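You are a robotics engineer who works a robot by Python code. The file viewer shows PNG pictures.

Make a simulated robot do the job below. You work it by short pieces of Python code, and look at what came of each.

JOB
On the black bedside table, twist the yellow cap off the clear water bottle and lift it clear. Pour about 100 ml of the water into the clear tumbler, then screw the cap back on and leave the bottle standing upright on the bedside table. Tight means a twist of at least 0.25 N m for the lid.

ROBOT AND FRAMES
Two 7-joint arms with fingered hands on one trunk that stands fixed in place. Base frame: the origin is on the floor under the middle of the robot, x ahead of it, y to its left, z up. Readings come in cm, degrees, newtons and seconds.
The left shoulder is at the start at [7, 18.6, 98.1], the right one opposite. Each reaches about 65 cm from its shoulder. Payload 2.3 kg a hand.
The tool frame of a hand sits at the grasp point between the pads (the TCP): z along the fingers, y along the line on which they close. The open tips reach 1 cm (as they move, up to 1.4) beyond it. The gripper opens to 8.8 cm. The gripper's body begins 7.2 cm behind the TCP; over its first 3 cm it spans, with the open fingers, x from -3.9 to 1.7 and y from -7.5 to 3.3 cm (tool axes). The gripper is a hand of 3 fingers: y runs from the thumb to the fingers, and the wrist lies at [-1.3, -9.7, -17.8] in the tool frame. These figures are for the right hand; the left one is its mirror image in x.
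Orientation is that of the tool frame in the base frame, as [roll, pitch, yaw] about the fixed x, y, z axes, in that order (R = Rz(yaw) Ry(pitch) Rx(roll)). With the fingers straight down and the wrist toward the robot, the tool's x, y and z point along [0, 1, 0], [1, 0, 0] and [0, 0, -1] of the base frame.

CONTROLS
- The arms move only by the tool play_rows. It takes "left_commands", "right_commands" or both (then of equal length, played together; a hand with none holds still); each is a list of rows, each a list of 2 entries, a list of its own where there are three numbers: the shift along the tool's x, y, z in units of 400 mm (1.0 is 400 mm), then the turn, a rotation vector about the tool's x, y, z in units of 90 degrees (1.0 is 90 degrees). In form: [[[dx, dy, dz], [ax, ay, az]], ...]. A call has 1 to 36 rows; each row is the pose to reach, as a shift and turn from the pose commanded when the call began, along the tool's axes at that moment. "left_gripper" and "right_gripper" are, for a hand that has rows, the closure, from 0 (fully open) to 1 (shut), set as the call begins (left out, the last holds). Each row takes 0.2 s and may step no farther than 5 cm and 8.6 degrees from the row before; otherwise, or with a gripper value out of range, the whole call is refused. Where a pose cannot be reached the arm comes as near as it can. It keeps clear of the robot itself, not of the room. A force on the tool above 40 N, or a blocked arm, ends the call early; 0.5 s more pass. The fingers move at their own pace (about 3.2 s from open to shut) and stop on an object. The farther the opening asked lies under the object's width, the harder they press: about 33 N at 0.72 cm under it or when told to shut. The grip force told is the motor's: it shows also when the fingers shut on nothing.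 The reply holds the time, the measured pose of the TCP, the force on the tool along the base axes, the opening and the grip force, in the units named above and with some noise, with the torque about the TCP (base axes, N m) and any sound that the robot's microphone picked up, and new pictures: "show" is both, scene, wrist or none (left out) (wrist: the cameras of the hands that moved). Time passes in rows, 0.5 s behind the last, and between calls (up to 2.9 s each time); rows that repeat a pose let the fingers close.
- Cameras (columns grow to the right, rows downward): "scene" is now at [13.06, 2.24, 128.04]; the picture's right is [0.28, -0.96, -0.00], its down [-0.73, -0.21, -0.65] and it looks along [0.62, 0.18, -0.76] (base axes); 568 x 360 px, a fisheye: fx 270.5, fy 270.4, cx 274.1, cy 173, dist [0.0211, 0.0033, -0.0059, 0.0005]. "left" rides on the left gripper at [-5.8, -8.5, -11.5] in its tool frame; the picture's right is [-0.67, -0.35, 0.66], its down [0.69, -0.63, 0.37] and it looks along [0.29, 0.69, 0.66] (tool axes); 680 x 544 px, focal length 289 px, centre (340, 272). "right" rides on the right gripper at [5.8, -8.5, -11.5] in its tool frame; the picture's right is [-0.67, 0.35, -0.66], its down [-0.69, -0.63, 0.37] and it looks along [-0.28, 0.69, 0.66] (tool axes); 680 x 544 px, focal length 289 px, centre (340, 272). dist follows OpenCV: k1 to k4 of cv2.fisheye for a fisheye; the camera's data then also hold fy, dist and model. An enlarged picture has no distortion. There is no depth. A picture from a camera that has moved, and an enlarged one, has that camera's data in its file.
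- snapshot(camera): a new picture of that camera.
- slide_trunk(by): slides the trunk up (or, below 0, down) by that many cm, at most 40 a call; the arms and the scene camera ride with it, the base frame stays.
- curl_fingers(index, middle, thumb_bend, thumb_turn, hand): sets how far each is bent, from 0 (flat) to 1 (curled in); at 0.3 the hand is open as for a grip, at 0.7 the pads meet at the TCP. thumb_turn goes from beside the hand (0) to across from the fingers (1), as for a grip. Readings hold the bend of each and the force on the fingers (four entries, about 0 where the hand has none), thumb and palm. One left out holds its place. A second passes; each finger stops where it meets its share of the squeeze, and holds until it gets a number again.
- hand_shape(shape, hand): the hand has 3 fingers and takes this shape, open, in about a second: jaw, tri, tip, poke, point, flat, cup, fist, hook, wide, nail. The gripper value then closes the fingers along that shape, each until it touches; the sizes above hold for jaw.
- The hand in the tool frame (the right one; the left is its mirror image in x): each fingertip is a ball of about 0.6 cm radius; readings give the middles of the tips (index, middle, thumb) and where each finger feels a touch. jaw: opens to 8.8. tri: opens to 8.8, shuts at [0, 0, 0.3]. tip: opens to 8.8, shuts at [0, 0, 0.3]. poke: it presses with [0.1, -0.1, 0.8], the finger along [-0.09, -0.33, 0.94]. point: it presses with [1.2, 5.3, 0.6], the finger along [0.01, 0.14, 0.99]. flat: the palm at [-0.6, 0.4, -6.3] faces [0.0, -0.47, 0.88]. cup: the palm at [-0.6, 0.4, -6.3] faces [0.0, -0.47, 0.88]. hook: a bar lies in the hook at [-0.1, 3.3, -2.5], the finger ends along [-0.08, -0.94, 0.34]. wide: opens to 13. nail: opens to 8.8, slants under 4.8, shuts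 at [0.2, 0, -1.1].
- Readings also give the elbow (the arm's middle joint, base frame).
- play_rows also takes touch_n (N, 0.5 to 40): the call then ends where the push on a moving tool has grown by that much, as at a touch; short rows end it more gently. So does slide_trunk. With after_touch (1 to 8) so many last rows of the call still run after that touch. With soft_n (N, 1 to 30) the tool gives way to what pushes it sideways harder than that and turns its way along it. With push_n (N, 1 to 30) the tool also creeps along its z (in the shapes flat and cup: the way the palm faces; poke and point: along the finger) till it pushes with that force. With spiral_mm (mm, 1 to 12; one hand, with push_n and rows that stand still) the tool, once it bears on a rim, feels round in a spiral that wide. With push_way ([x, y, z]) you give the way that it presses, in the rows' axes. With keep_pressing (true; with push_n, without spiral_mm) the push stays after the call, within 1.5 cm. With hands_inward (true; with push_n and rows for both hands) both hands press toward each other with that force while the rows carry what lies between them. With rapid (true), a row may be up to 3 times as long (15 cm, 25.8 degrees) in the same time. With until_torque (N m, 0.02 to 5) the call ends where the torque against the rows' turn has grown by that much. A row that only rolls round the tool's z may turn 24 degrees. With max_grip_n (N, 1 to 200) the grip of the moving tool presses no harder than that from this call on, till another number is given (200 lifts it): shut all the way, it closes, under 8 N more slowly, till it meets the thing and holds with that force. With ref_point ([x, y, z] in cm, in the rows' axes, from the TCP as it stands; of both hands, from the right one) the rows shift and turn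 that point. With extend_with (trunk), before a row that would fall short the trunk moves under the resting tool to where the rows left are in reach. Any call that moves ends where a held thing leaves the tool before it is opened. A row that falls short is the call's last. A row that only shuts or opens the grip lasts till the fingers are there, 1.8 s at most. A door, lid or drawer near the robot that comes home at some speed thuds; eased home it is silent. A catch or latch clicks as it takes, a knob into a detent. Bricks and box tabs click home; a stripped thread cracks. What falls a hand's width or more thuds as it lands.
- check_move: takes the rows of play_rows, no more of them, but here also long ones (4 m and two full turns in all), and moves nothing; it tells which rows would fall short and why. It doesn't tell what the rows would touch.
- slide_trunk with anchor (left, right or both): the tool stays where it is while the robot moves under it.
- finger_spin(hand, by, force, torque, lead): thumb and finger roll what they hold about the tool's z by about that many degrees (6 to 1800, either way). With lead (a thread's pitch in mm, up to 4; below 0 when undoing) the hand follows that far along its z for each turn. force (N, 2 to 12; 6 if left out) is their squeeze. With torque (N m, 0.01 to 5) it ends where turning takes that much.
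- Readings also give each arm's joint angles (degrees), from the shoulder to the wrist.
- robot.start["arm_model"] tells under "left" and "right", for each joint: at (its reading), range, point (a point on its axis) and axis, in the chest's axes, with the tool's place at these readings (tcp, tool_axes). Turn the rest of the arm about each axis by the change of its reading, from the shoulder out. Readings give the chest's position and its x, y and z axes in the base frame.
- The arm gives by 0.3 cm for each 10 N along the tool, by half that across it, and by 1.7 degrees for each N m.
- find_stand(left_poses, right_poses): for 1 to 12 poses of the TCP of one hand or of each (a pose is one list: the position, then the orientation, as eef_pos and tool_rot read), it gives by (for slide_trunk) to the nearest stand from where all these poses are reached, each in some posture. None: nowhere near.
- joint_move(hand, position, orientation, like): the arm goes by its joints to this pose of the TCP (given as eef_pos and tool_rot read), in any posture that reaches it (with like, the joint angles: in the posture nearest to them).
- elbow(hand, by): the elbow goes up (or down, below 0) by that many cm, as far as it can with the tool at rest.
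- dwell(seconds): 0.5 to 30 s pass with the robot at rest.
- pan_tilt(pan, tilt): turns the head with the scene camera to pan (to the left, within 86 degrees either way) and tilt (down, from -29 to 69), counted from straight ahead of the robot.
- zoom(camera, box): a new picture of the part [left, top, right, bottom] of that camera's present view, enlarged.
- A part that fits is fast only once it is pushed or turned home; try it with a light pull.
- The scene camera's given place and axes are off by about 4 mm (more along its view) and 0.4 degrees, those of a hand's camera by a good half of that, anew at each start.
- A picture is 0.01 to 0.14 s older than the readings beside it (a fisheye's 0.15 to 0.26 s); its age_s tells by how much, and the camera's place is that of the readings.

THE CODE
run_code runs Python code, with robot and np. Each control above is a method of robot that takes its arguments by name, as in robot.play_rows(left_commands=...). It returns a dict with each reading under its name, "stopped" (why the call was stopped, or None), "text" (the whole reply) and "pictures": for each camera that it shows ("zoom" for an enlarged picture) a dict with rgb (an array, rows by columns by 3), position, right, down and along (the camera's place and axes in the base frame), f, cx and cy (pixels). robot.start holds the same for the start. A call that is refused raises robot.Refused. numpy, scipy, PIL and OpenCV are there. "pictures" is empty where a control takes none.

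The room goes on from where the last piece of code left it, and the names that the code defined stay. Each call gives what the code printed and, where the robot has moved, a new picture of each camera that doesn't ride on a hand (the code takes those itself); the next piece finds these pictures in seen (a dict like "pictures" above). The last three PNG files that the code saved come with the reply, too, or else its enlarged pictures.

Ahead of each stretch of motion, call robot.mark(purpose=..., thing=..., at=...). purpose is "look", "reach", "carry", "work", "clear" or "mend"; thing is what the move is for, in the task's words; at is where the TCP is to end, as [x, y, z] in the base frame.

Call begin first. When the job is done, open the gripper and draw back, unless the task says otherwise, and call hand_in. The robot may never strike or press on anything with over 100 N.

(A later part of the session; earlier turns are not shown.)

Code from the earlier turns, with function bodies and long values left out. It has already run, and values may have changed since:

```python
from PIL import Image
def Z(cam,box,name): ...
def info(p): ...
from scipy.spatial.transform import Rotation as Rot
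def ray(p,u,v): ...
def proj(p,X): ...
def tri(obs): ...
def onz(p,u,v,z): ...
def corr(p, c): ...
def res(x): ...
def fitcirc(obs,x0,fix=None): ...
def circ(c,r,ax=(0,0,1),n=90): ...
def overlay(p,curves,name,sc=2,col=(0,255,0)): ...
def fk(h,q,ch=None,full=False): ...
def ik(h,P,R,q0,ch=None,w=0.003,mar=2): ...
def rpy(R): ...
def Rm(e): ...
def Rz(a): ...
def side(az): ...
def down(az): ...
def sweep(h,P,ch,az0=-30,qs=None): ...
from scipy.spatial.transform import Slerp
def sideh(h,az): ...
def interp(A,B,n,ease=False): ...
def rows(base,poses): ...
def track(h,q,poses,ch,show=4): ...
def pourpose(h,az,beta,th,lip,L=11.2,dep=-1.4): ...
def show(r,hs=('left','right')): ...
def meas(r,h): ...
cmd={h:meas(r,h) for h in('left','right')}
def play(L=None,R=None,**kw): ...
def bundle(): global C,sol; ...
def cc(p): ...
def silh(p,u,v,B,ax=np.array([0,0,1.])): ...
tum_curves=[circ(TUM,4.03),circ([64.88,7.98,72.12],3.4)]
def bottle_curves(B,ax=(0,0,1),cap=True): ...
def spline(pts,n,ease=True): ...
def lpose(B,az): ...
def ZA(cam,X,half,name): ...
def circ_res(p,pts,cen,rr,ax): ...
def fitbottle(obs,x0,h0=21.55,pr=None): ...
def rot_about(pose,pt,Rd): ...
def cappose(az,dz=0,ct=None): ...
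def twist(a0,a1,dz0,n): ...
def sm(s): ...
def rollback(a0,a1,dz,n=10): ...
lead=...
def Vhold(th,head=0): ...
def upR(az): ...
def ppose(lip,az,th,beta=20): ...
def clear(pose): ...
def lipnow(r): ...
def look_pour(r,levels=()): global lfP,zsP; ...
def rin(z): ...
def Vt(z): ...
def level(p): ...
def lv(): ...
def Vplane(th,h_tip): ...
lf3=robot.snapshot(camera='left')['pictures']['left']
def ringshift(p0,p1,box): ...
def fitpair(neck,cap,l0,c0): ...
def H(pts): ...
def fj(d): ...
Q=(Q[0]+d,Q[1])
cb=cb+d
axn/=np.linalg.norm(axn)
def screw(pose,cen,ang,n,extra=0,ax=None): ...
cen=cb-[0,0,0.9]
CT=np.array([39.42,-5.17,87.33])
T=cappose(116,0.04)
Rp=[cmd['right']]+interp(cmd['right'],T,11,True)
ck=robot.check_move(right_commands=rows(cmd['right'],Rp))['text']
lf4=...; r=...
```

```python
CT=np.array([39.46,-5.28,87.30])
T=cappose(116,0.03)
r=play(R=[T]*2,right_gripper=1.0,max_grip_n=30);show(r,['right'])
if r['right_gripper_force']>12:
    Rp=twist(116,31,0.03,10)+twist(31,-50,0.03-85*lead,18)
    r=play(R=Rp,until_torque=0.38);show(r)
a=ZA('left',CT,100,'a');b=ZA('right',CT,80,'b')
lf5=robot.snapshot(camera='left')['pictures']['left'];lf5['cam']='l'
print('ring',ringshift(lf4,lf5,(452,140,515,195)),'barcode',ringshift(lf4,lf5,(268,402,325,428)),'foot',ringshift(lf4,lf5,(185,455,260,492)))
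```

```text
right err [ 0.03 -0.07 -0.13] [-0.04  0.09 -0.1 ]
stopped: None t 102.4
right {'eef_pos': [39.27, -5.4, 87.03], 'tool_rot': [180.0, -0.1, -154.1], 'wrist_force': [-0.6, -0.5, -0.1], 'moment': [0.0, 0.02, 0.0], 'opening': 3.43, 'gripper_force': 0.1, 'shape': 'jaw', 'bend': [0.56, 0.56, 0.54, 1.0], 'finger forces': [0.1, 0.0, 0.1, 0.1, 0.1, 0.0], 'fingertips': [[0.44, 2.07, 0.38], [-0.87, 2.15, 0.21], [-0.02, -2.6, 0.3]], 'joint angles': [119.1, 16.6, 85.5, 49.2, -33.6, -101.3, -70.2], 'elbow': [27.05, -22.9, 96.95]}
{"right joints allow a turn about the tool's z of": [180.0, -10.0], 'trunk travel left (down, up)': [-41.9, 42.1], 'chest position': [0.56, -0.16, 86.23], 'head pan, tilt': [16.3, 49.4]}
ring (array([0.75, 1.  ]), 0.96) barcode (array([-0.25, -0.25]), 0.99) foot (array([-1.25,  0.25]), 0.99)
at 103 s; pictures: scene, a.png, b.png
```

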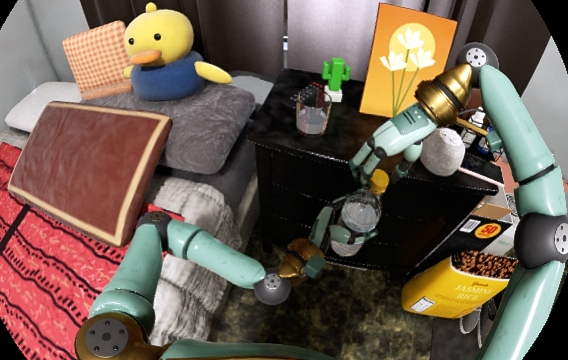

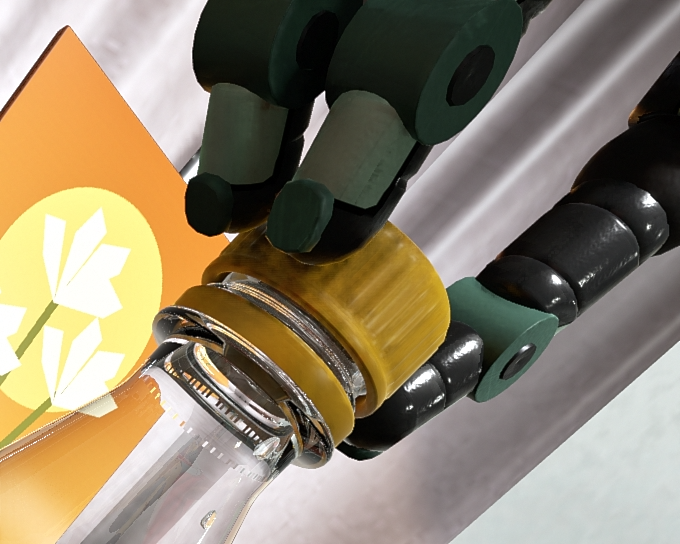

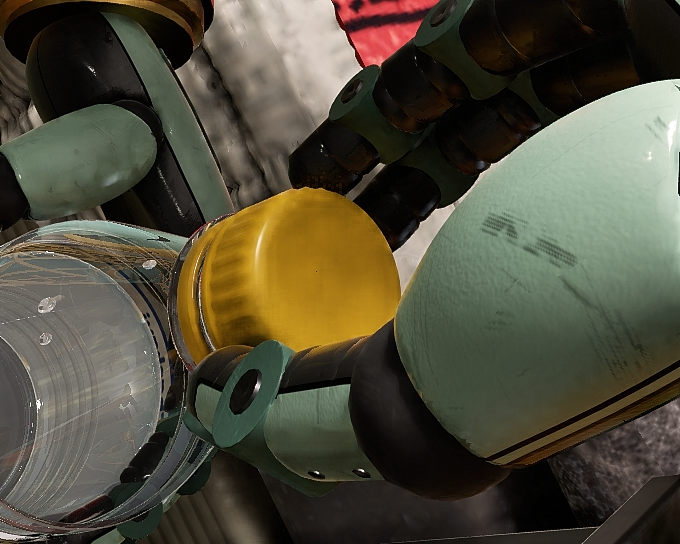

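```python
r=play(R=twist(116,112,0.03,1));print(r['clock'],r['right_gripper_force'],r['right_finger forces'],r['right_wrist_force'],r['right_moment'],r['right_fingertips'])
if r['right_gripper_force']>12:
    Rp=twist(112,35,0.03,10)+twist(35,-50,0.03-80*lead,19)
    r=play(R=Rp,until_torque=0.38);show(r)
a=ZA('left',CT,100,'a');b=ZA('right',CT,80,'b')
lf5=robot.snapshot(camera='left')['pictures']['left'];lf5['cam']='l'
print('ring',ringshift(lf4,lf5,(452,140,515,195)),'barcode',ringshift(lf4,lf5,(268,402,325,428)),'foot',ringshift(lf4,lf5,(185,455,260,492)))
```

```text
right err [-0.02 -0.03 -0.13] [0.06 0.13 0.2 ]
103.3 29.7 [16.3, 11.8, 0.0, 0.0, 26.9, 0.0] [-1.1, 0.1, 0.2] [0.05, 0.03, 0.05] [[0.53, 1.45, 0.34], [-1.0, 1.69, 0.26], [0.06, -1.78, 0.17]]
stopped: stopped in row 20 (right hand): the held thing left the tool; the commanded pose is now the measured one t 108.2
left {'eef_pos': [39.89, -6.96, 75.9], 'tool_rot': [131.1, 86.5, 63.0], 'wrist_force': [-5.3, -2.8, -4.4], 'moment': [0.12, -0.48, 0.02], 'opening': 4.25, 'gripper_force': 28.4, 'shape': 'jaw', 'bend': [0.5, 0.5, 0.55, 1.0], 'finger forces': [22.2, 11.2, 0.0, 0.0, 36.8, 0.0], 'fingertips': [[-0.64, 2.83, 0.32], [0.78, 2.92, 0.27], [0.39, -2.87, 0.05]], 'touch': [[-0.73, 3.13, -1.1], [0.91, 2.58, 0.07], [0.29, -3.0, -0.87]], 'joint angles': [64.7, 27.3, 82.1, 126.8, -30.3, 70.5, -1.9], 'elbow': [26.38, 26.73, 76.52]}
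right {'eef_pos': [39.67, -4.96, 87.11], 'tool_rot': [179.8, -0.4, 82.3], 'wrist_force': [3.5, 3.6, 1.3], 'moment': [-0.02, -0.01, 0.03], 'opening': 0.76, 'gripper_force': 30.0, 'shape': 'jaw', 'bend': [0.71, 0.72, 0.68, 1.0], 'finger forces': [0.0, 6.3, 0.0, 0.1, 0.0, 0.0], 'fingertips': [[0.57, 0.47, 0.19], [-0.89, 0.36, 0.01], [0.03, 0.17, -0.44]], 'touch': [None, [-1.12, 0.1, 0.41], None], 'joint angles': [159.6, 12.5, 52.5, 98.9, -60.6, -64.1, 74.4], 'elbow': [16.29, -22.05, 107.08]}
{"right joints allow a turn about the tool's z of": [60.0, -130.0], 'trunk travel left (down, up)': [-42.0, 42.0], 'chest position': [0.46, -0.03, 86.17], 'head pan, tilt': [16.3, 49.4], 'stopped in row 20 (right hand)': 'the held thing left the tool; the commanded pose is now the measured one'}
ring (array([15., 15.]), 0.48) barcode (array([-7.75, -3.5 ]), 0.77) foot (array([-15., -12.]), 0.92)
at 109 s; pictures: scene, a.png, b.png
```

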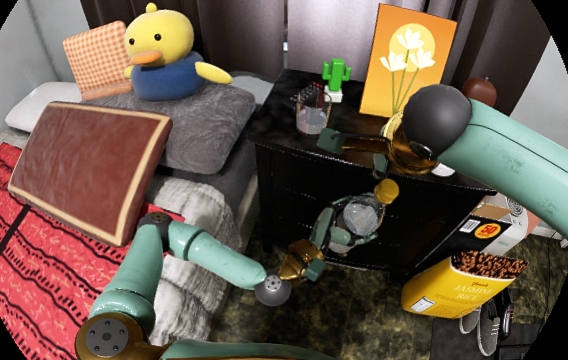

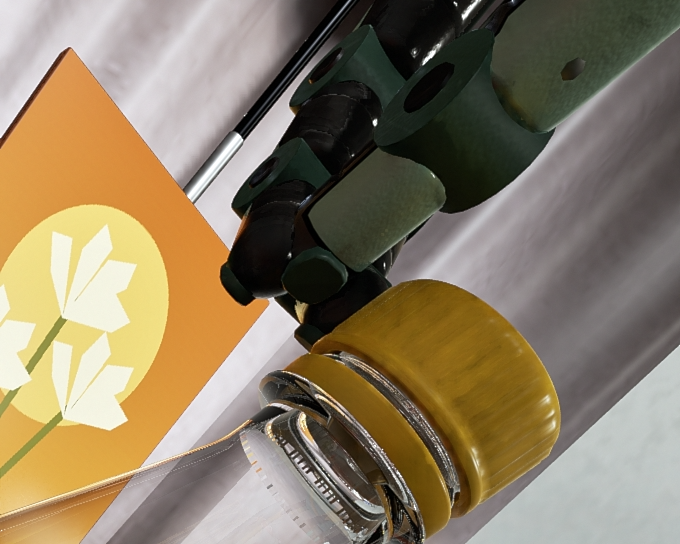

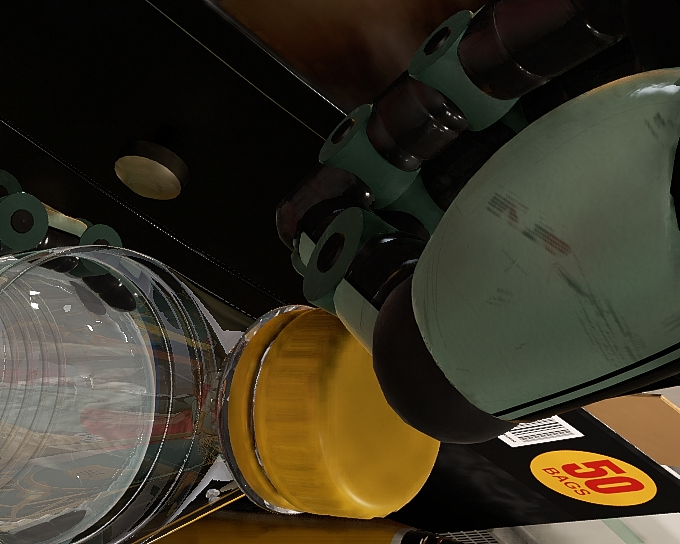

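```python
P0,R0=cmd['right']
u=np.array([0.7,0.7,0])
T=cappose(116,2.0)
A1=(P0+u*1.0+[0,0,2.0],R0)
Rp=[(P0+u*0.4,R0),(P0+u*0.8+[0,0,0.2],R0),(P0+u*1.1+[0,0,0.9],R0),A1]+interp(A1,T,9,True)
ck=robot.check_move(right_commands=rows(cmd['right'],Rp))['text'];print(ck)
if ck.startswith('every row'):
    robot.mark(purpose='mend',thing='yellow cap',at=T[0].round(1).tolist())
    r=play(R=Rp,right_gripper=0.44,rapid=True);show(r)
    a=ZA('left',CT,100,'a');b=ZA('right',CT,80,'b');c=ZA('scene',CT-[0,0,6],60,'c')
    lf5=robot.snapshot(camera='left')['pictures']['left'];lf5['cam']='l'
    print('ring',ringshift(lf4,lf5,(452,140,515,195)),'barcode',ringshift(lf4,lf5,(268,402,325,428)),'foot',ringshift(lf4,lf5,(185,455,260,492)))
    Image.fromarray(np.hstack([a['rgb'],lf5['rgb']])).save('a.png')
```

```text
every row is in reach
right fingertips at the last pose, as now bent (base frame): [[38.4, -5.2, 88.8], [39.6, -4.2, 88.8], [39.4, -5.9, 89.4]]
right err [-0.12 -0.24  0.1 ] [0.27 0.13 0.5 ]
stopped: None t 112.0
left {'eef_pos': [39.95, -6.87, 75.97], 'tool_rot': [140.2, 87.3, 72.1], 'wrist_force': [0.1, -0.6, -4.0], 'moment': [-0.05, 0.02, 0.0], 'opening': 4.2, 'gripper_force': 28.4, 'shape': 'jaw', 'bend': [0.5, 0.5, 0.54, 1.0], 'finger forces': [25.6, 11.8, 0.1, 0.0, 34.4, 0.0], 'fingertips': [[-0.39, 2.92, 0.3], [0.88, 2.79, 0.32], [0.08, -2.86, 0.21]], 'touch': [[-0.43, 3.22, -1.27], [1.01, 2.47, 0.23], [0.02, -2.91, -1.0]], 'joint angles': [64.8, 27.4, 82.4, 127.1, -29.4, 70.5, -1.7], 'elbow': [26.22, 27.14, 76.86]}
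right {'eef_pos': [39.12, -5.57, 89.23], 'tool_rot': [179.7, 0.0, -153.5], 'wrist_force': [-0.1, 0.1, 0.1], 'moment': [0.0, -0.03, 0.0], 'opening': 4.96, 'gripper_force': 0.0, 'shape': 'jaw', 'bend': [0.48, 0.47, 0.47, 1.0], 'finger forces': [0.1, 0.1, 0.0, 0.0, 0.0, 0.0], 'fingertips': [[0.55, 2.98, 0.3], [-0.86, 3.08, 0.22], [-0.02, -3.12, 0.3]], 'joint angles': [120.1, 13.0, 88.3, 41.0, -34.8, -106.9, -70.8], 'elbow': [26.74, -21.73, 97.43]}
{"right joints allow a turn about the tool's z of": [180.0, 0.0], 'trunk travel left (down, up)': [-42.0, 42.0], 'chest position': [0.54, -0.0, 86.2], 'head pan, tilt': [16.3, 49.4]}
ring (array([2., 2.]), 0.85) barcode (array([-2.5, -0.5]), 0.97) foot (array([-4.25, -1.  ]), 0.99)
at 112 s; pictures: scene, b.png, c.png, a.png
```

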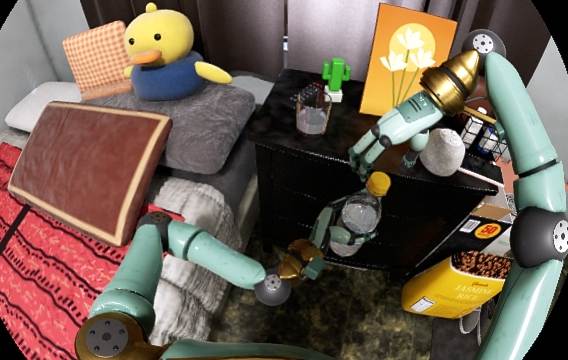

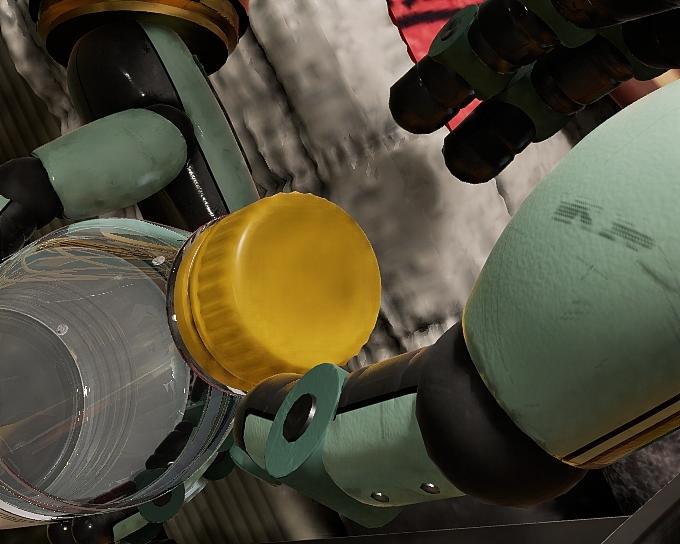

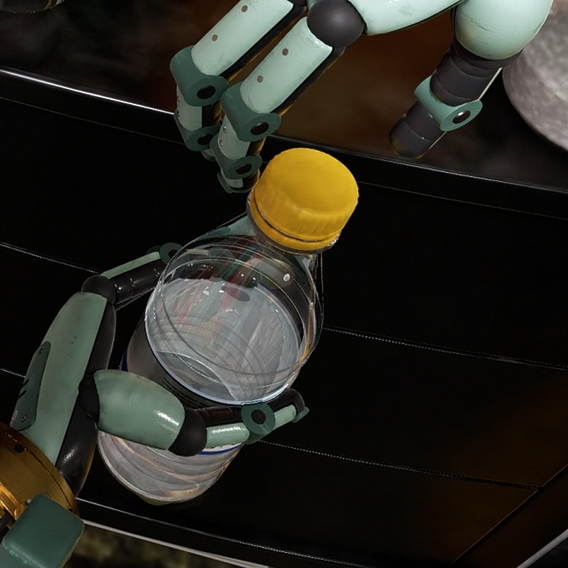

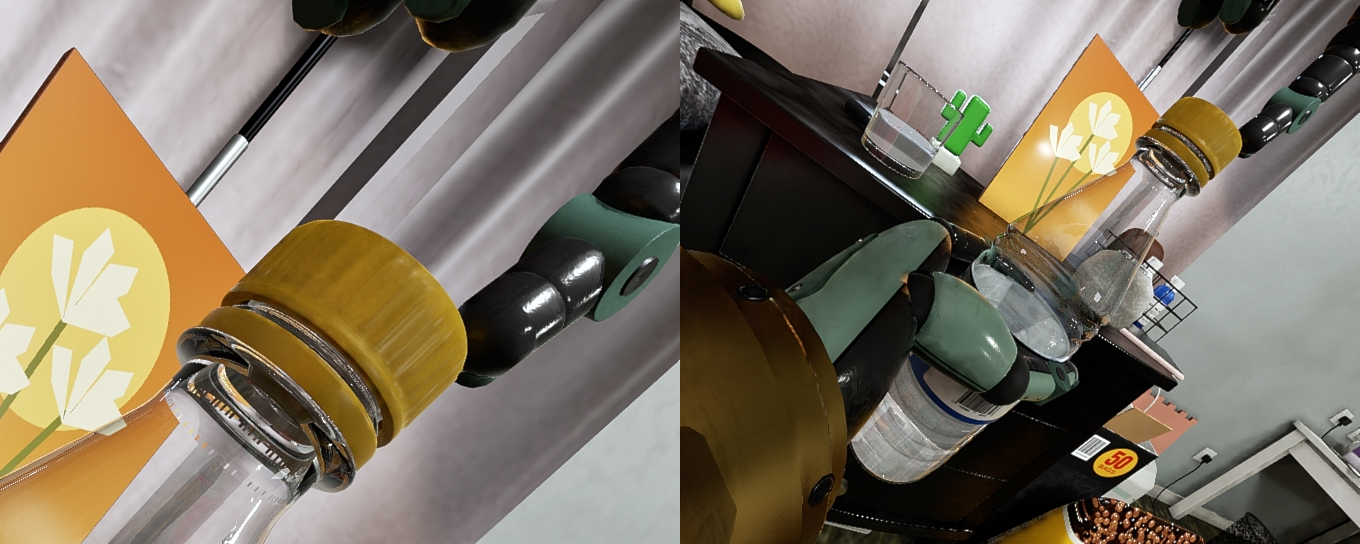

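```python
obs=[(a,19.6,1.63,[(177,348),(198,325),(355,475),(332,492)],1),
(a,20.36,1.56,[(221,301),(245,298),(310,330),(365,390),(380,445)],1),
(a,21.5,1.48,[(320,219),(375,233),(430,275),(460,320),(467,355)],1),
(b,21.55,1.47,[(295,192),(345,208),(375,250),(381,290),(360,350)],1),
(b,19.6,1.63,[(166,300),(178,255),(190,365),(235,395)],1),
(c,21.55,1.47,[(303,147),(342,162),(359,192)],.7),
(c,0.2,3.02,[(97,440),(118,482),(168,505)],.5),
(lf5,0.2,3.02,[(172,453),(192,476),(217,484)],1)]
ct_,ax_,e=fitbottle(obs,CT);print(ct_,np.degrees(ax_[:2]),e)
overlay(cc(lf5),bottle_curves(ct_-ax_*21.55,ax_),'l');overlay(cc(c),bottle_curves(ct_-ax_*21.55,ax_),'c')
info(b)
```

```text
[39.23 -5.84 87.28] [-0.8  -2.65] [-0.01 -0.09 -0.07 -0.02 -0.02  0.09  0.08  0.11  0.02 -0.05 -0.07 -0.07 -0.05 -0.05  0.01 -0.01 -0.01  0.01 -0.03 -0.04  0.   -0.04 -0.05 -0.01
  0.06  0.09 -0.05 -0.05 -0.04  0.03  0.03  0.01]
{'position': [37.86, -15.78, 100.59], 'right': [0.4462, 0.607, 0.6576], 'down': [0.8933, -0.2575, -0.3685], 'along': [-0.0544, 0.7519, -0.657], 'f': 982.2, 'cx': 431.8, 'cy': 54.4, 'age_s': 0.044, 'cam': 'r'} (544, 680, 3)
at 112 s; pictures: l.png, c.png
```

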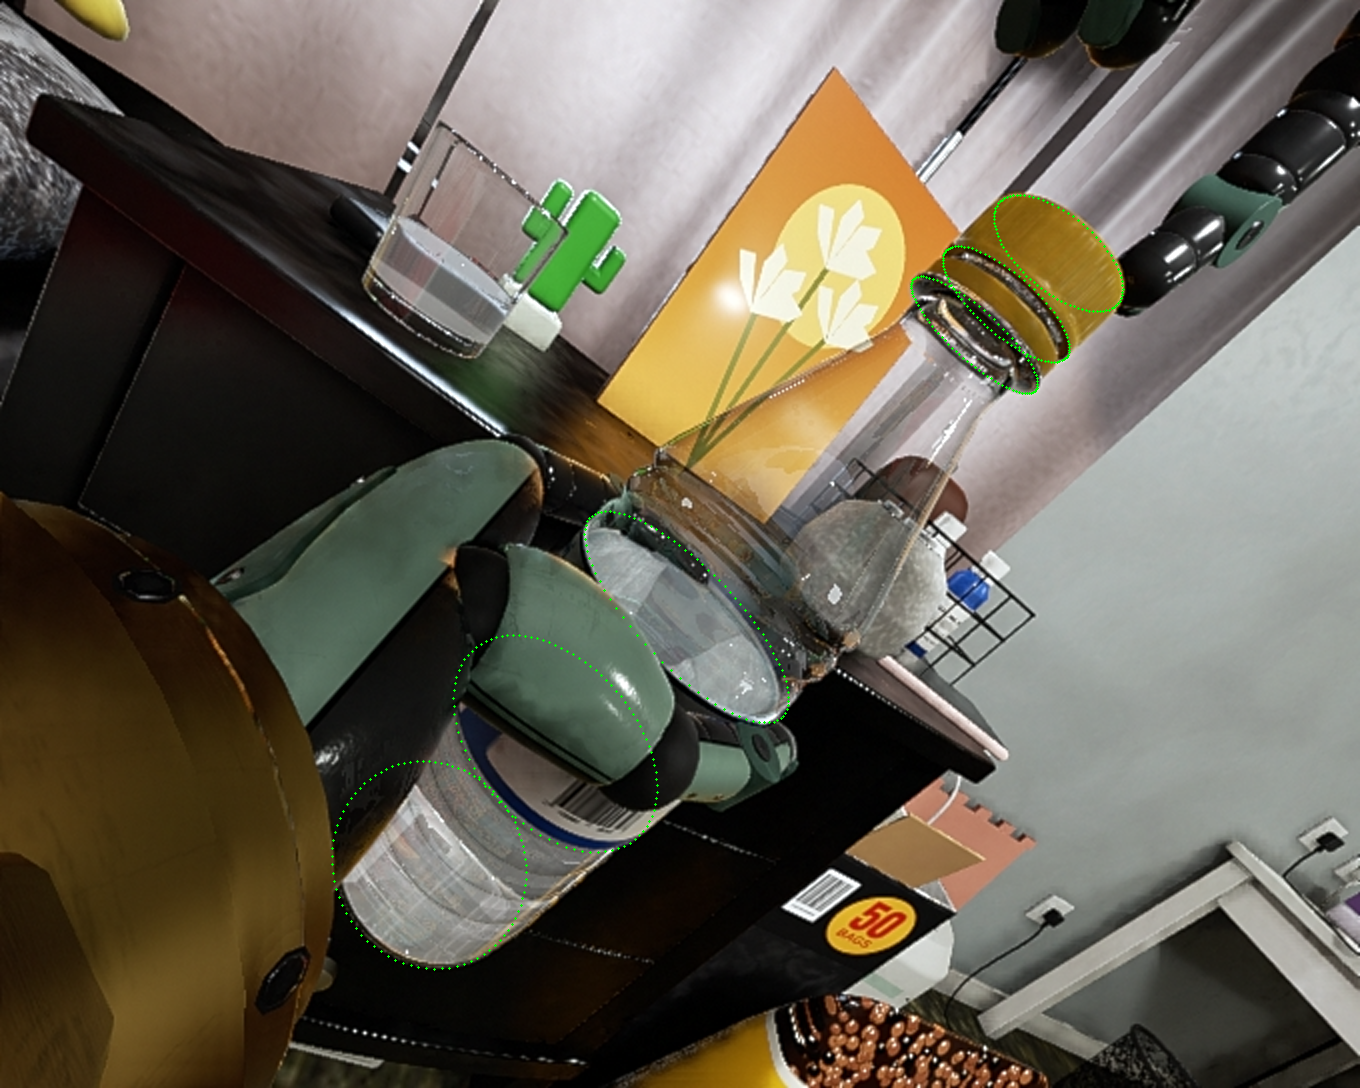

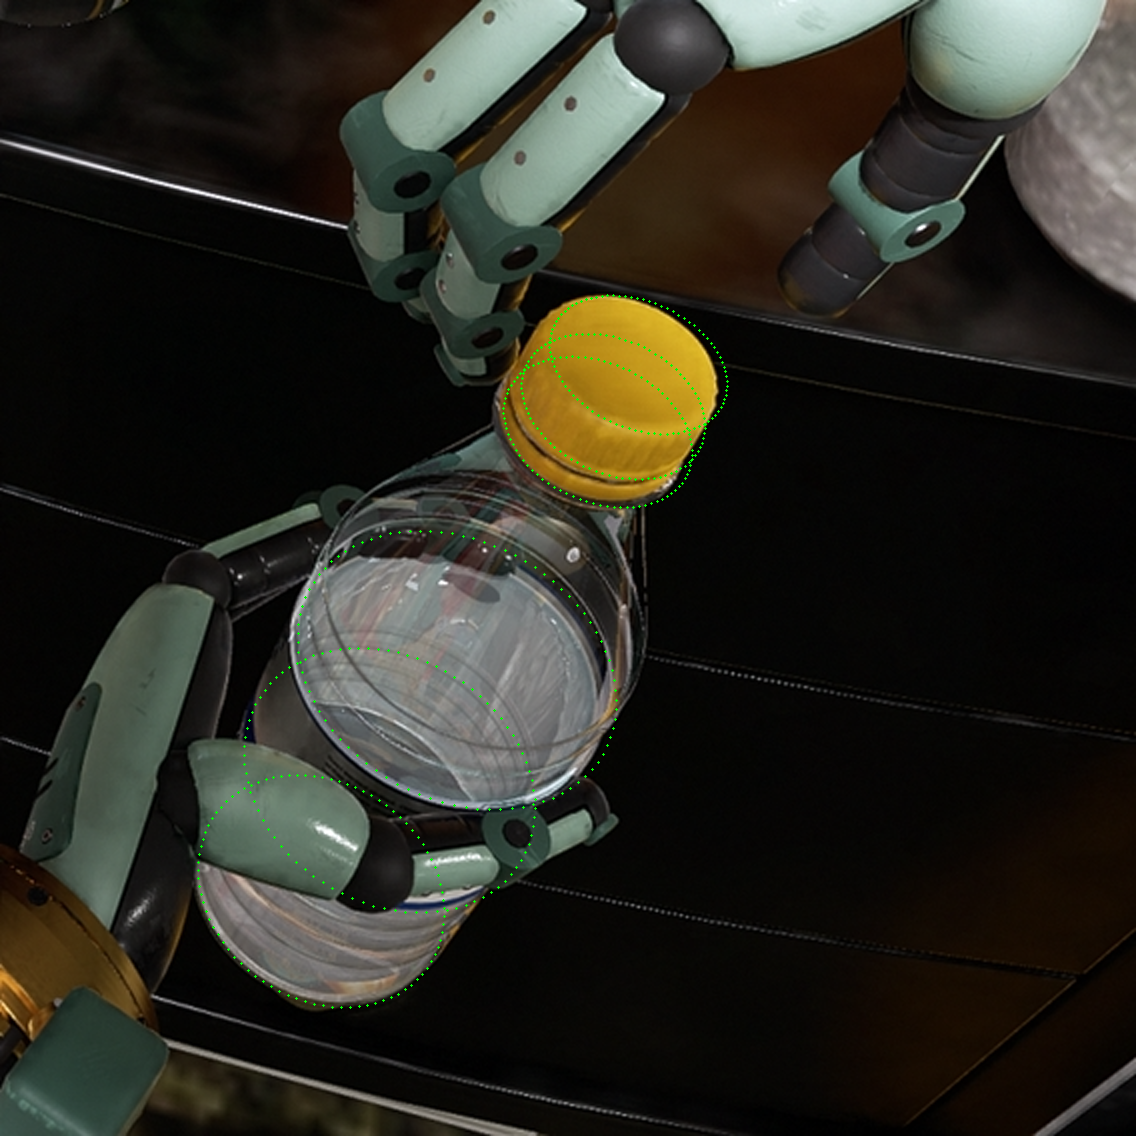

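```python
PLc,RLc=cmd['left'];cap_t=RLc.T@(ct_-PLc);ax_t=RLc.T@ax_
CT=np.array([39.29,-5.68,87.25]);coff=np.array([0.1,-0.05,0])
Rd=Rot.from_rotvec(np.cross(ax_,[0,0,1])).as_matrix();LT2=rot_about(cmd['left'],ct_,Rd)
T=cappose(116,0)
robot.mark(purpose='mend',thing='yellow cap',at=T[0].round(1).tolist())
r=play(L=interp(cmd['left'],LT2,4,True),R=interp(cmd['right'],T,4,True),max_grip_n=200);print(r['right_finger forces'],r['left_gripper_force'])
r=play(R=[T],right_gripper=0.79);show(r)
a=ZA('left',CT,100,'a');b=ZA('right',CT,80,'b')
```

```text
left err [-0.1  -0.13 -0.02] [ 0.69 -0.78  0.11]
right err [ 0.03 -0.13 -0.11] [ 0.22 -0.    0.4 ]
[0.0, 0.0, 0.0, 0.0, 0.0, 0.0] 33.1
right err [ 0.05 -0.15 -0.12] [0.31 0.04 0.3 ]
stopped: None t 114.5
left {'eef_pos': [39.8, -7.49, 76.18], 'tool_rot': [133.6, 89.7, 65.7], 'wrist_force': [-0.2, 0.2, -2.2], 'mean force': [-0.2, 0.19, -3.28], 'moment': [-0.08, -0.09, 0.06], 'opening': 4.19, 'gripper_force': 33.1, 'shape': 'jaw', 'bend': [0.5, 0.5, 0.55, 1.0], 'finger forces': [27.8, 12.8, 0.0, 0.0, 38.0, 0.0], 'fingertips': [[-0.52, 2.97, 0.28], [0.94, 2.81, 0.29], [0.02, -2.85, 0.17]], 'touch': [[-0.55, 3.14, -1.31], [0.94, 2.48, 0.13], [0.0, -2.93, -0.97]], 'joint angles': [63.6, 25.9, 82.9, 126.2, -30.6, 71.0, 0.2], 'elbow': [26.34, 26.39, 76.31]}
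right {'eef_pos': [39.41, -5.74, 86.96], 'tool_rot': [179.7, 0.1, -153.7], 'wrist_force': [0.3, 0.3, 0.5], 'mean force': [-0.09, 0.02, 0.0], 'moment': [0.03, -0.01, -0.04], 'opening': 2.21, 'gripper_force': 21.5, 'shape': 'jaw', 'bend': [0.6, 0.61, 0.58, 1.0], 'finger forces': [14.1, 6.7, 0.0, 0.0, 21.0, 0.0], 'fingertips': [[0.58, 1.77, 0.36], [-0.87, 1.73, 0.3], [0.05, -1.93, 0.25]], 'touch': [[0.59, 1.49, 0.23], [-0.71, 1.37, 0.26], [-0.04, -1.59, 0.16]], 'joint angles': [118.0, 17.3, 87.3, 49.4, -35.3, -101.8, -70.4], 'elbow': [26.75, -23.36, 96.44]}
{"right joints allow a turn about the tool's z of": [190.0, -10.0], 'trunk travel left (down, up)': [-42.0, 42.0], 'chest position': [0.54, -0.0, 86.2], 'head pan, tilt': [16.3, 49.4]}
at 115 s; pictures: scene, a.png, b.png
```

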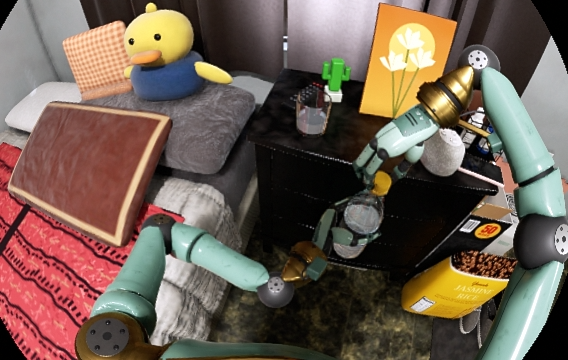

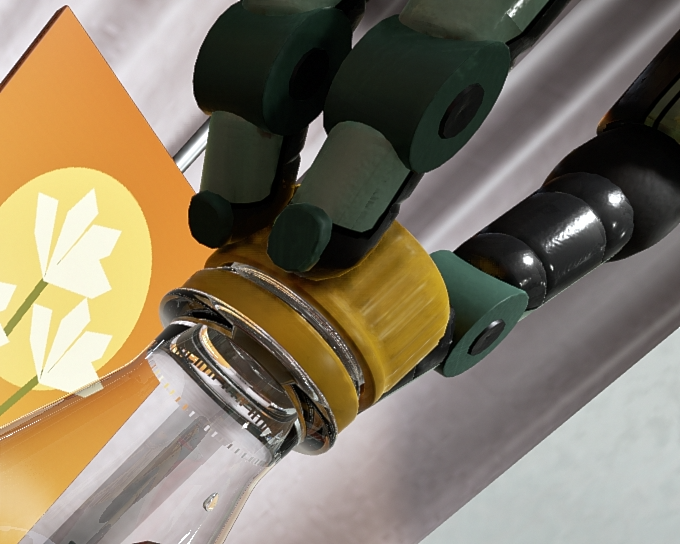

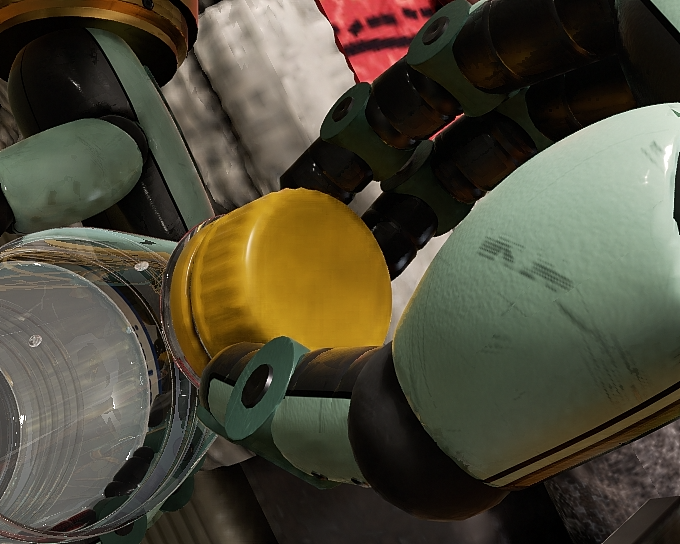

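```python
az=116
def st(r): print(r['clock'],az,r['stopped'],'M',r['right_moment'][2],r['left_moment'][2],'F',r['right_wrist_force'],r['right_gripper_force'],r['right_finger forces'],r['right_fingertips'])
r=play(R=[cmd['right']]+twist(116,101,0,5),right_gripper=0.835,until_torque=0.42);az=101;st(r)
for i in range(5):
    M=(r['right_moment'][2]-r['left_moment'][2])/2;ft=np.array(r['right_fingertips'])
    if r['stopped'] or M>=0.38 or ft[0,1]<1.1 or ft[2,0]<-1.15: break
    r=play(R=twist(az,az-7,0,3));az-=7;st(r)
a=ZA('left',CT,100,'a');b=ZA('right',CT,80,'b')
lf6=robot.snapshot(camera='left')['pictures']['left'];lf6['cam']='l'
print('ring',ringshift(lf5,lf6,(452,140,515,195)),'barcode',ringshift(lf5,lf6,(268,402,325,428)),'foot',ringshift(lf5,lf6,(185,455,260,492)))
```

```text
right err [-0.15 -0.15 -0.1 ] [0.06 0.22 0.2 ]
116.2 101 None M 0.28 -0.28 F [-0.8, -1.0, -0.4] 26.8 [23.9, 10.1, 0.0, 0.1, 28.9, 0.1] [[0.2, 1.58, 0.33], [-1.01, 1.72, 0.33], [-0.6, -1.84, 0.21]]
right err [-0.09 -0.14 -0.03] [0.29 0.12 0.5 ]
118.0 94 None M 0.24 -0.24 F [-0.6, 1.3, 0.4] 24.2 [16.9, 5.5, 0.0, 0.0, 21.8, 0.0] [[0.75, 1.64, 0.34], [-0.94, 1.68, 0.29], [-0.05, -1.89, 0.16]]
right err [-0.07 -0.08 -0.06] [ 0.4  -0.12  0.9 ]
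119.1 87 None M 0.4 -0.4 F [-0.5, 0.2, 0.9] 27.1 [20.2, 6.5, 0.0, 0.0, 26.4, 0.0] [[0.06, 1.63, 0.34], [-1.0, 1.64, 0.34], [-0.11, -2.06, 0.22]]
ring (array([ 0.5, -1. ]), 0.83) barcode (array([-3.25, -1.5 ]), 0.92) foot (array([-8.  ,  1.25]), 0.98)
at 119 s; pictures: scene, a.png, b.png
```

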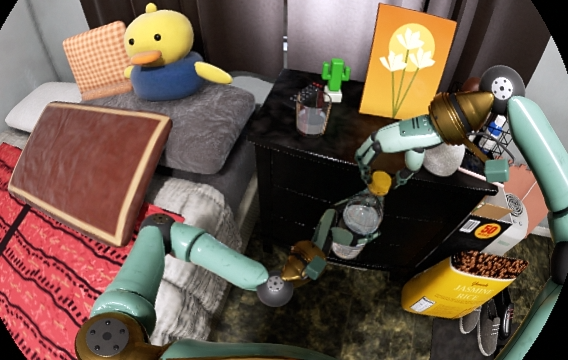

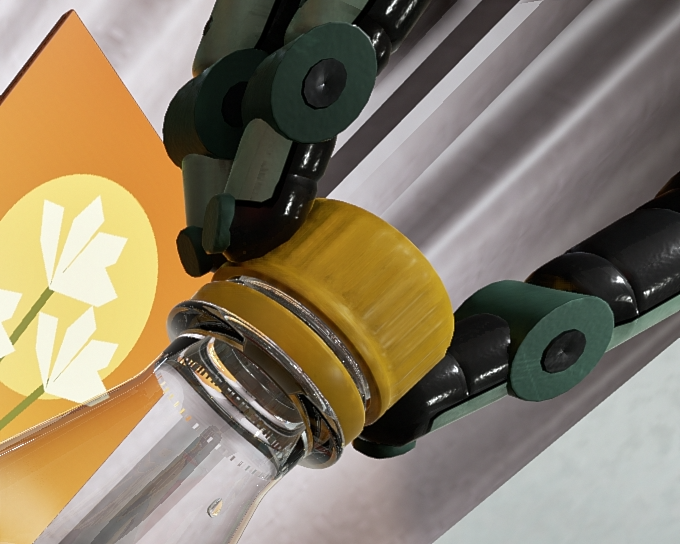

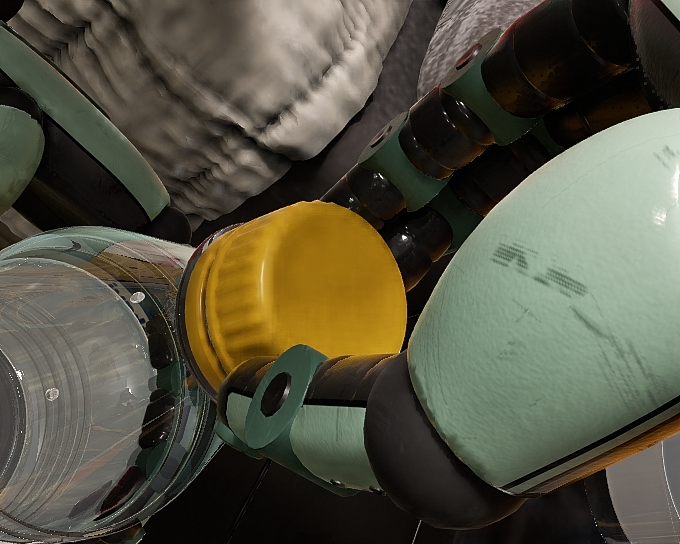

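```python
print([l for l in r['text'].split('\n') if not l.startswith(('left','right','chest','head','trunk'))])
P0,R0=cmd['right'];REST=np.array([37,-19,94.])
pts,s=spline([P0,P0+[0,0,1.5],P0+[0,-0.3,3.0],P0+[-0.6,-3.5,5.3],REST],10)
Rp=[cmd['right']]+[(p,down(87-27*max(0,(t-0.2)/0.8))) for p,t in zip(pts,s)]
ck=robot.check_move(right_commands=rows(cmd['right'],Rp))['text'];print(ck)
robot.mark(purpose='clear',thing='yellow cap',at=REST.tolist())
r=play(R=Rp,right_gripper=0.3);show(r)
a=ZA('left',CT,100,'a');c=ZA('scene',CT-[0,0,6],60,'c');b=ZA('right',CT-[0,0,9],130,'b')
lf6=robot.snapshot(camera='left')['pictures']['left'];lf6['cam']='l'
Image.fromarray(np.hstack([lf6['rgb'],a['rgb']])).save('a.png')
```

```text
['clock: 119.1']
every row is in reach
right fingertips at the last pose, as now bent (base frame): [[37.7, -17.6, 93.7], [38.6, -18.2, 93.7], [36.0, -20.9, 93.8]]
right err [-0.01 -0.08  0.05] [ 0.21 -0.24  0.1 ]
stopped: None t 123.3
left {'eef_pos': [39.85, -7.45, 75.98], 'tool_rot': [146.7, 89.7, 78.7], 'wrist_force': [0.4, 0.5, -3.2], 'moment': [-0.07, -0.03, -0.02], 'opening': 4.12, 'gripper_force': 32.6, 'shape': 'jaw', 'bend': [0.51, 0.52, 0.51, 1.0], 'finger forces': [29.8, 11.4, 0.1, 0.0, 41.3, 0.0], 'fingertips': [[-0.48, 2.81, 0.24], [0.99, 2.7, 0.32], [0.04, -2.72, 0.03]], 'touch': [[-0.53, 3.18, -1.45], [0.97, 2.39, 0.15], [0.02, -2.88, -1.07]], 'joint angles': [63.6, 26.0, 82.9, 126.1, -30.6, 70.7, 0.4], 'elbow': [26.06, 26.73, 76.21]}
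right {'eef_pos': [36.99, -19.08, 94.05], 'tool_rot': [179.7, 0.1, 150.1], 'wrist_force': [0.3, -0.5, -0.4], 'moment': [0.01, -0.02, -0.04], 'opening': 6.23, 'gripper_force': 0.1, 'shape': 'jaw', 'bend': [0.42, 0.42, 0.42, 0.99], 'finger forces': [0.0, 0.0, 0.0, 0.1, 0.0, 0.1], 'fingertips': [[0.52, 3.73, 0.34], [-0.96, 3.71, 0.34], [-0.03, -3.8, 0.36]], 'joint angles': [142.4, 50.1, 78.3, 75.4, -45.5, -91.9, -23.7], 'elbow': [17.45, -34.99, 98.85]}
{"right joints allow a turn about the tool's z of": [160.0, -40.0], 'trunk travel left (down, up)': [-42.0, 42.0], 'chest position': [0.32, -0.19, 86.18], 'head pan, tilt': [16.3, 49.4]}
at 123 s; pictures: scene, c.png, b.png, a.png
```

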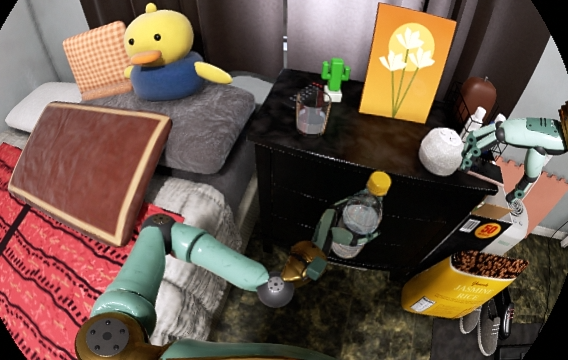

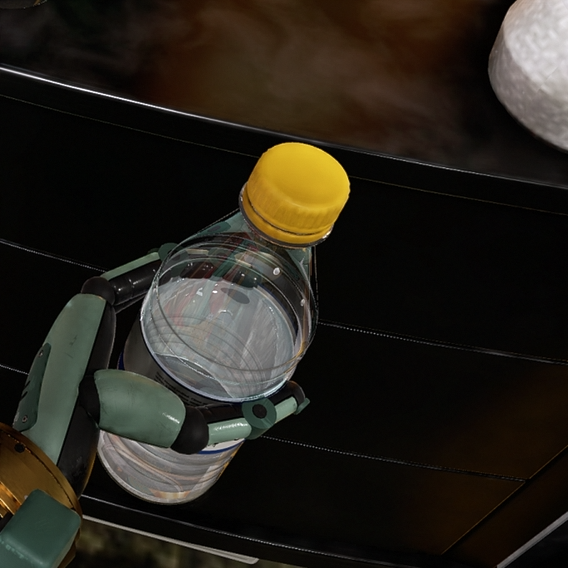

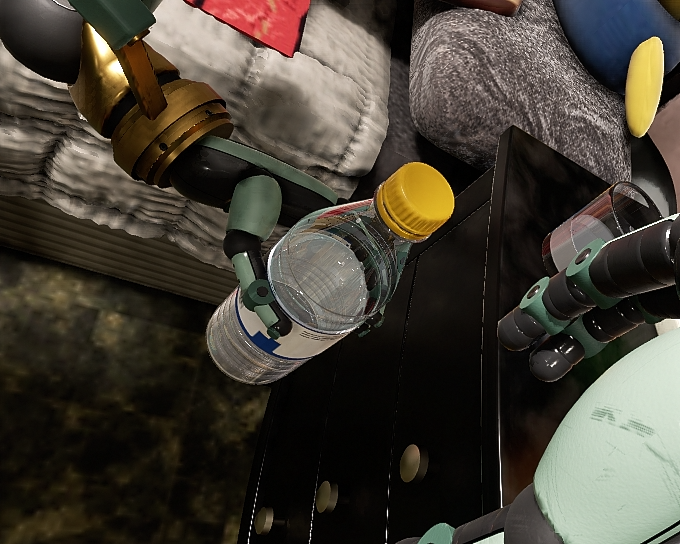

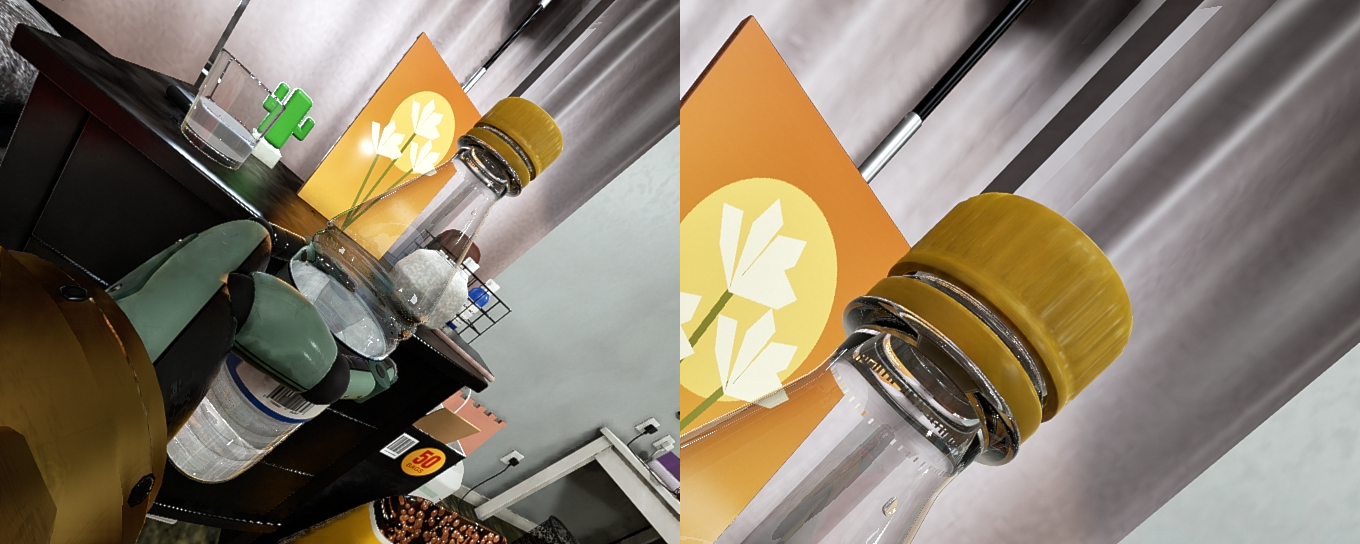

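```python
obs=[(a,19.6,1.63,[(163,318),(185,296),(340,448),(316,466)],1),
(a,21.5,1.48,[(305,192),(360,207),(415,250),(445,295),(452,330)],1),
(b,21.55,1.47,[(417,162),(444,178),(455,203)],1),
(b,19.6,1.63,[(373,200),(388,232),(412,242)],1),
(b,0.2,3.02,[(206,338),(220,370),(252,385)],1),
(c,21.55,1.47,[(295,142),(333,157),(350,186)],1),
(c,19.6,1.63,[(238,203),(265,237),(300,247)],1),
(c,0.2,3.02,[(96,440),(118,483),(168,505)],1),
(lf6,0.2,3.02,[(167,450),(186,475),(212,484)],1)]
ct_,ax_,e=fitbottle(obs,CT);print(ct_,np.degrees(ax_[:2]),e)
B=ct_-ax_*21.55
overlay(cc(b),bottle_curves(B,ax_),'b')
PLc,RLc=cmd['left'];B_t=RLc.T@(B-PLc);ax_t=RLc.T@ax_;print(B_t,ax_t)
Rup=Rot.from_rotvec(np.cross(ax_,[0,0,1])).as_matrix()@RLc
Rend=Rz(18)@Rup
DST=np.array([61.3,-4.2,72.15]);n=20
pts,s=spline([B,[43.3,-5.2,69.3],[49,-4.8,74],[55,-4.5,75.6],DST+[-1.2,0,2.6],DST+[0,0,0.8]],n)
Rs=Slerp([0,1],Rot.from_matrix([RLc,Rend]))(s).as_matrix()
Lp=[(p-R@B_t,R) for p,R in zip(pts,Rs)]
print(np.array([clear(P) for P in Lp]).T);print(Lp[-1][0],Rend[:,2])
print(robot.check_move(left_commands=rows(cmd['left'],Lp+[(Lp[-1][0]-[0,0,1.2],Rend)]))['text'])
```

```text
[39.06 -5.85 87.32] [ 0.01 -1.21] [-0.03 -0.1  -0.04 -0.01 -0.05 -0.03 -0.02 -0.01  0.    0.06  0.07 -0.   -0.06 -0.12 -0.04 -0.06 -0.05 -0.05 -0.05 -0.    0.02 -0.07  0.05  0.06
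 -0.1  -0.01  0.05  0.07  0.03  0.02]
[10.4   0.1  -2.17] [-1.   -0.02  0.02]
[[12.6 12.2 11.5 10.6  9.5  8.3  7.   5.7  4.5  3.4  2.9  3.1  3.4  3.5  3.3  2.8  2.1  1.4  0.9  0.7]
 [21.4 21.  20.4 19.6 18.6 17.6 16.4 15.2 14.  12.7 11.3  9.9  8.6  7.4  6.5  5.9  5.6  5.4  5.3  5.3]
 [11.6 11.2 10.7 10.   9.3  8.9  8.7  8.9  9.4 10.  10.   9.8  9.8  9.8  9.6  9.2  8.4  7.7  7.1  6.9]
 [20.2 19.8 19.2 18.4 17.4 16.4 15.3 14.1 12.7 11.4 10.   8.6  7.3  6.2  5.2  4.3  3.8  3.5  3.3  3.2]]
[62.64 -5.61 83.39] [ 0.64 -0.77  0.02]
every row is in reach
left fingertips at the last pose, as now bent (base frame): [[64.8, -4.1, 82.8], [64.8, -4.2, 81.3], [60.5, -7.5, 82.4]]
at 123 s; pictures: scene, b.png
```

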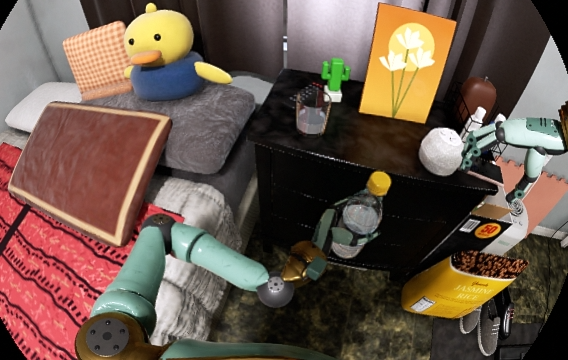

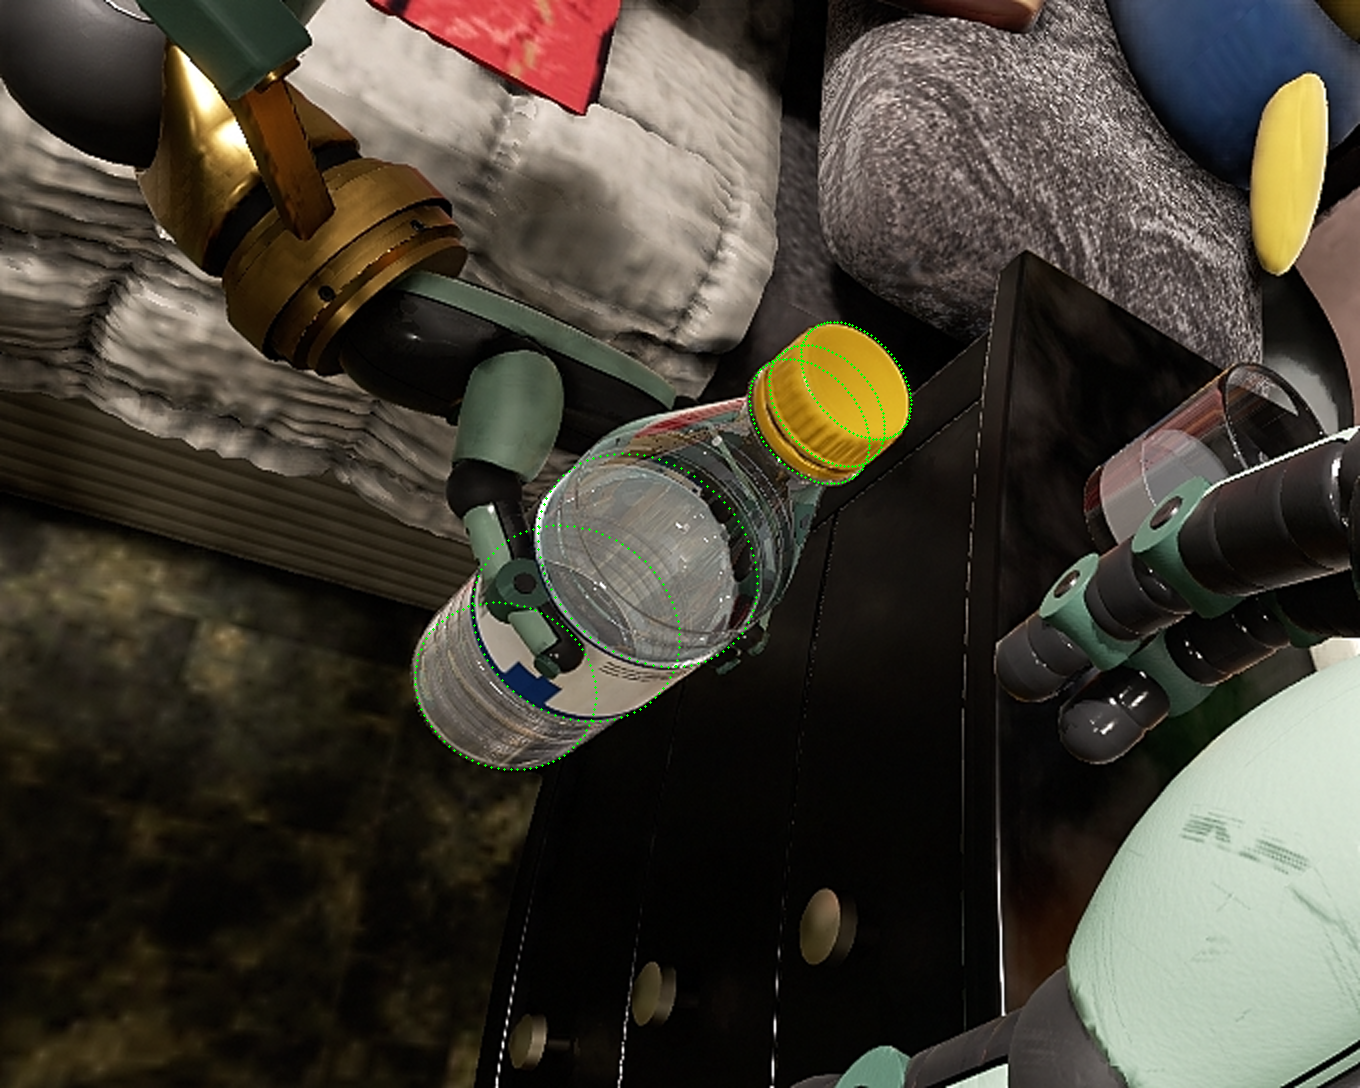

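```python
E=Lp[-1]
robot.mark(purpose='carry',thing='clear water bottle',at=(E[0]-[0,0,0.8]).round(1).tolist())
r=play(L=Lp);print(r['stopped'],r['left_wrist_force'])
r=play(L=[(E[0]-[0,0,d],E[1]) for d in np.arange(0.2,1.35,0.13)],touch_n=3);show(r,['left'])
z=Z('scene',[270,40,410,180],'z');z['cam']='s'
overlay(cc(z),bottle_curves(DST)+tum_curves,'z')
```

```text
left err [-0.3  -0.11  0.2 ] [ 0.62 -0.76 -0.07]
None [0.6, 0.3, -3.6]
left err [-0.12 -0.15  0.17] [ 0.67 -0.85 -0.07]
stopped: None t 130.6
left {'eef_pos': [62.52, -5.76, 82.32], 'tool_rot': [-5.6, 88.7, -55.7], 'wrist_force': [1.1, -0.8, -1.1], 'moment': [-0.01, -0.05, -0.04], 'opening': 4.12, 'gripper_force': 32.5, 'shape': 'jaw', 'bend': [0.51, 0.52, 0.51, 1.0], 'finger forces': [29.5, 12.0, 0.0, 0.1, 40.6, 0.0], 'fingertips': [[-0.48, 2.81, 0.24], [0.9, 2.8, 0.27], [0.04, -2.72, 0.03]], 'touch': [[-0.66, 3.23, -1.56], [0.99, 2.39, 0.05], [0.02, -2.77, -1.04]], 'joint angles': [79.1, 4.5, 94.9, 61.3, -15.2, 43.6, 4.9], 'elbow': [29.58, 18.34, 81.91]}
{"left joints allow a turn about the tool's z of": [50.0, -80.0], 'trunk travel left (down, up)': [-42.0, 42.0], 'chest position': [0.56, -0.16, 86.29], 'head pan, tilt': [16.3, 49.4]}
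at 131 s; pictures: scene, z.png
```

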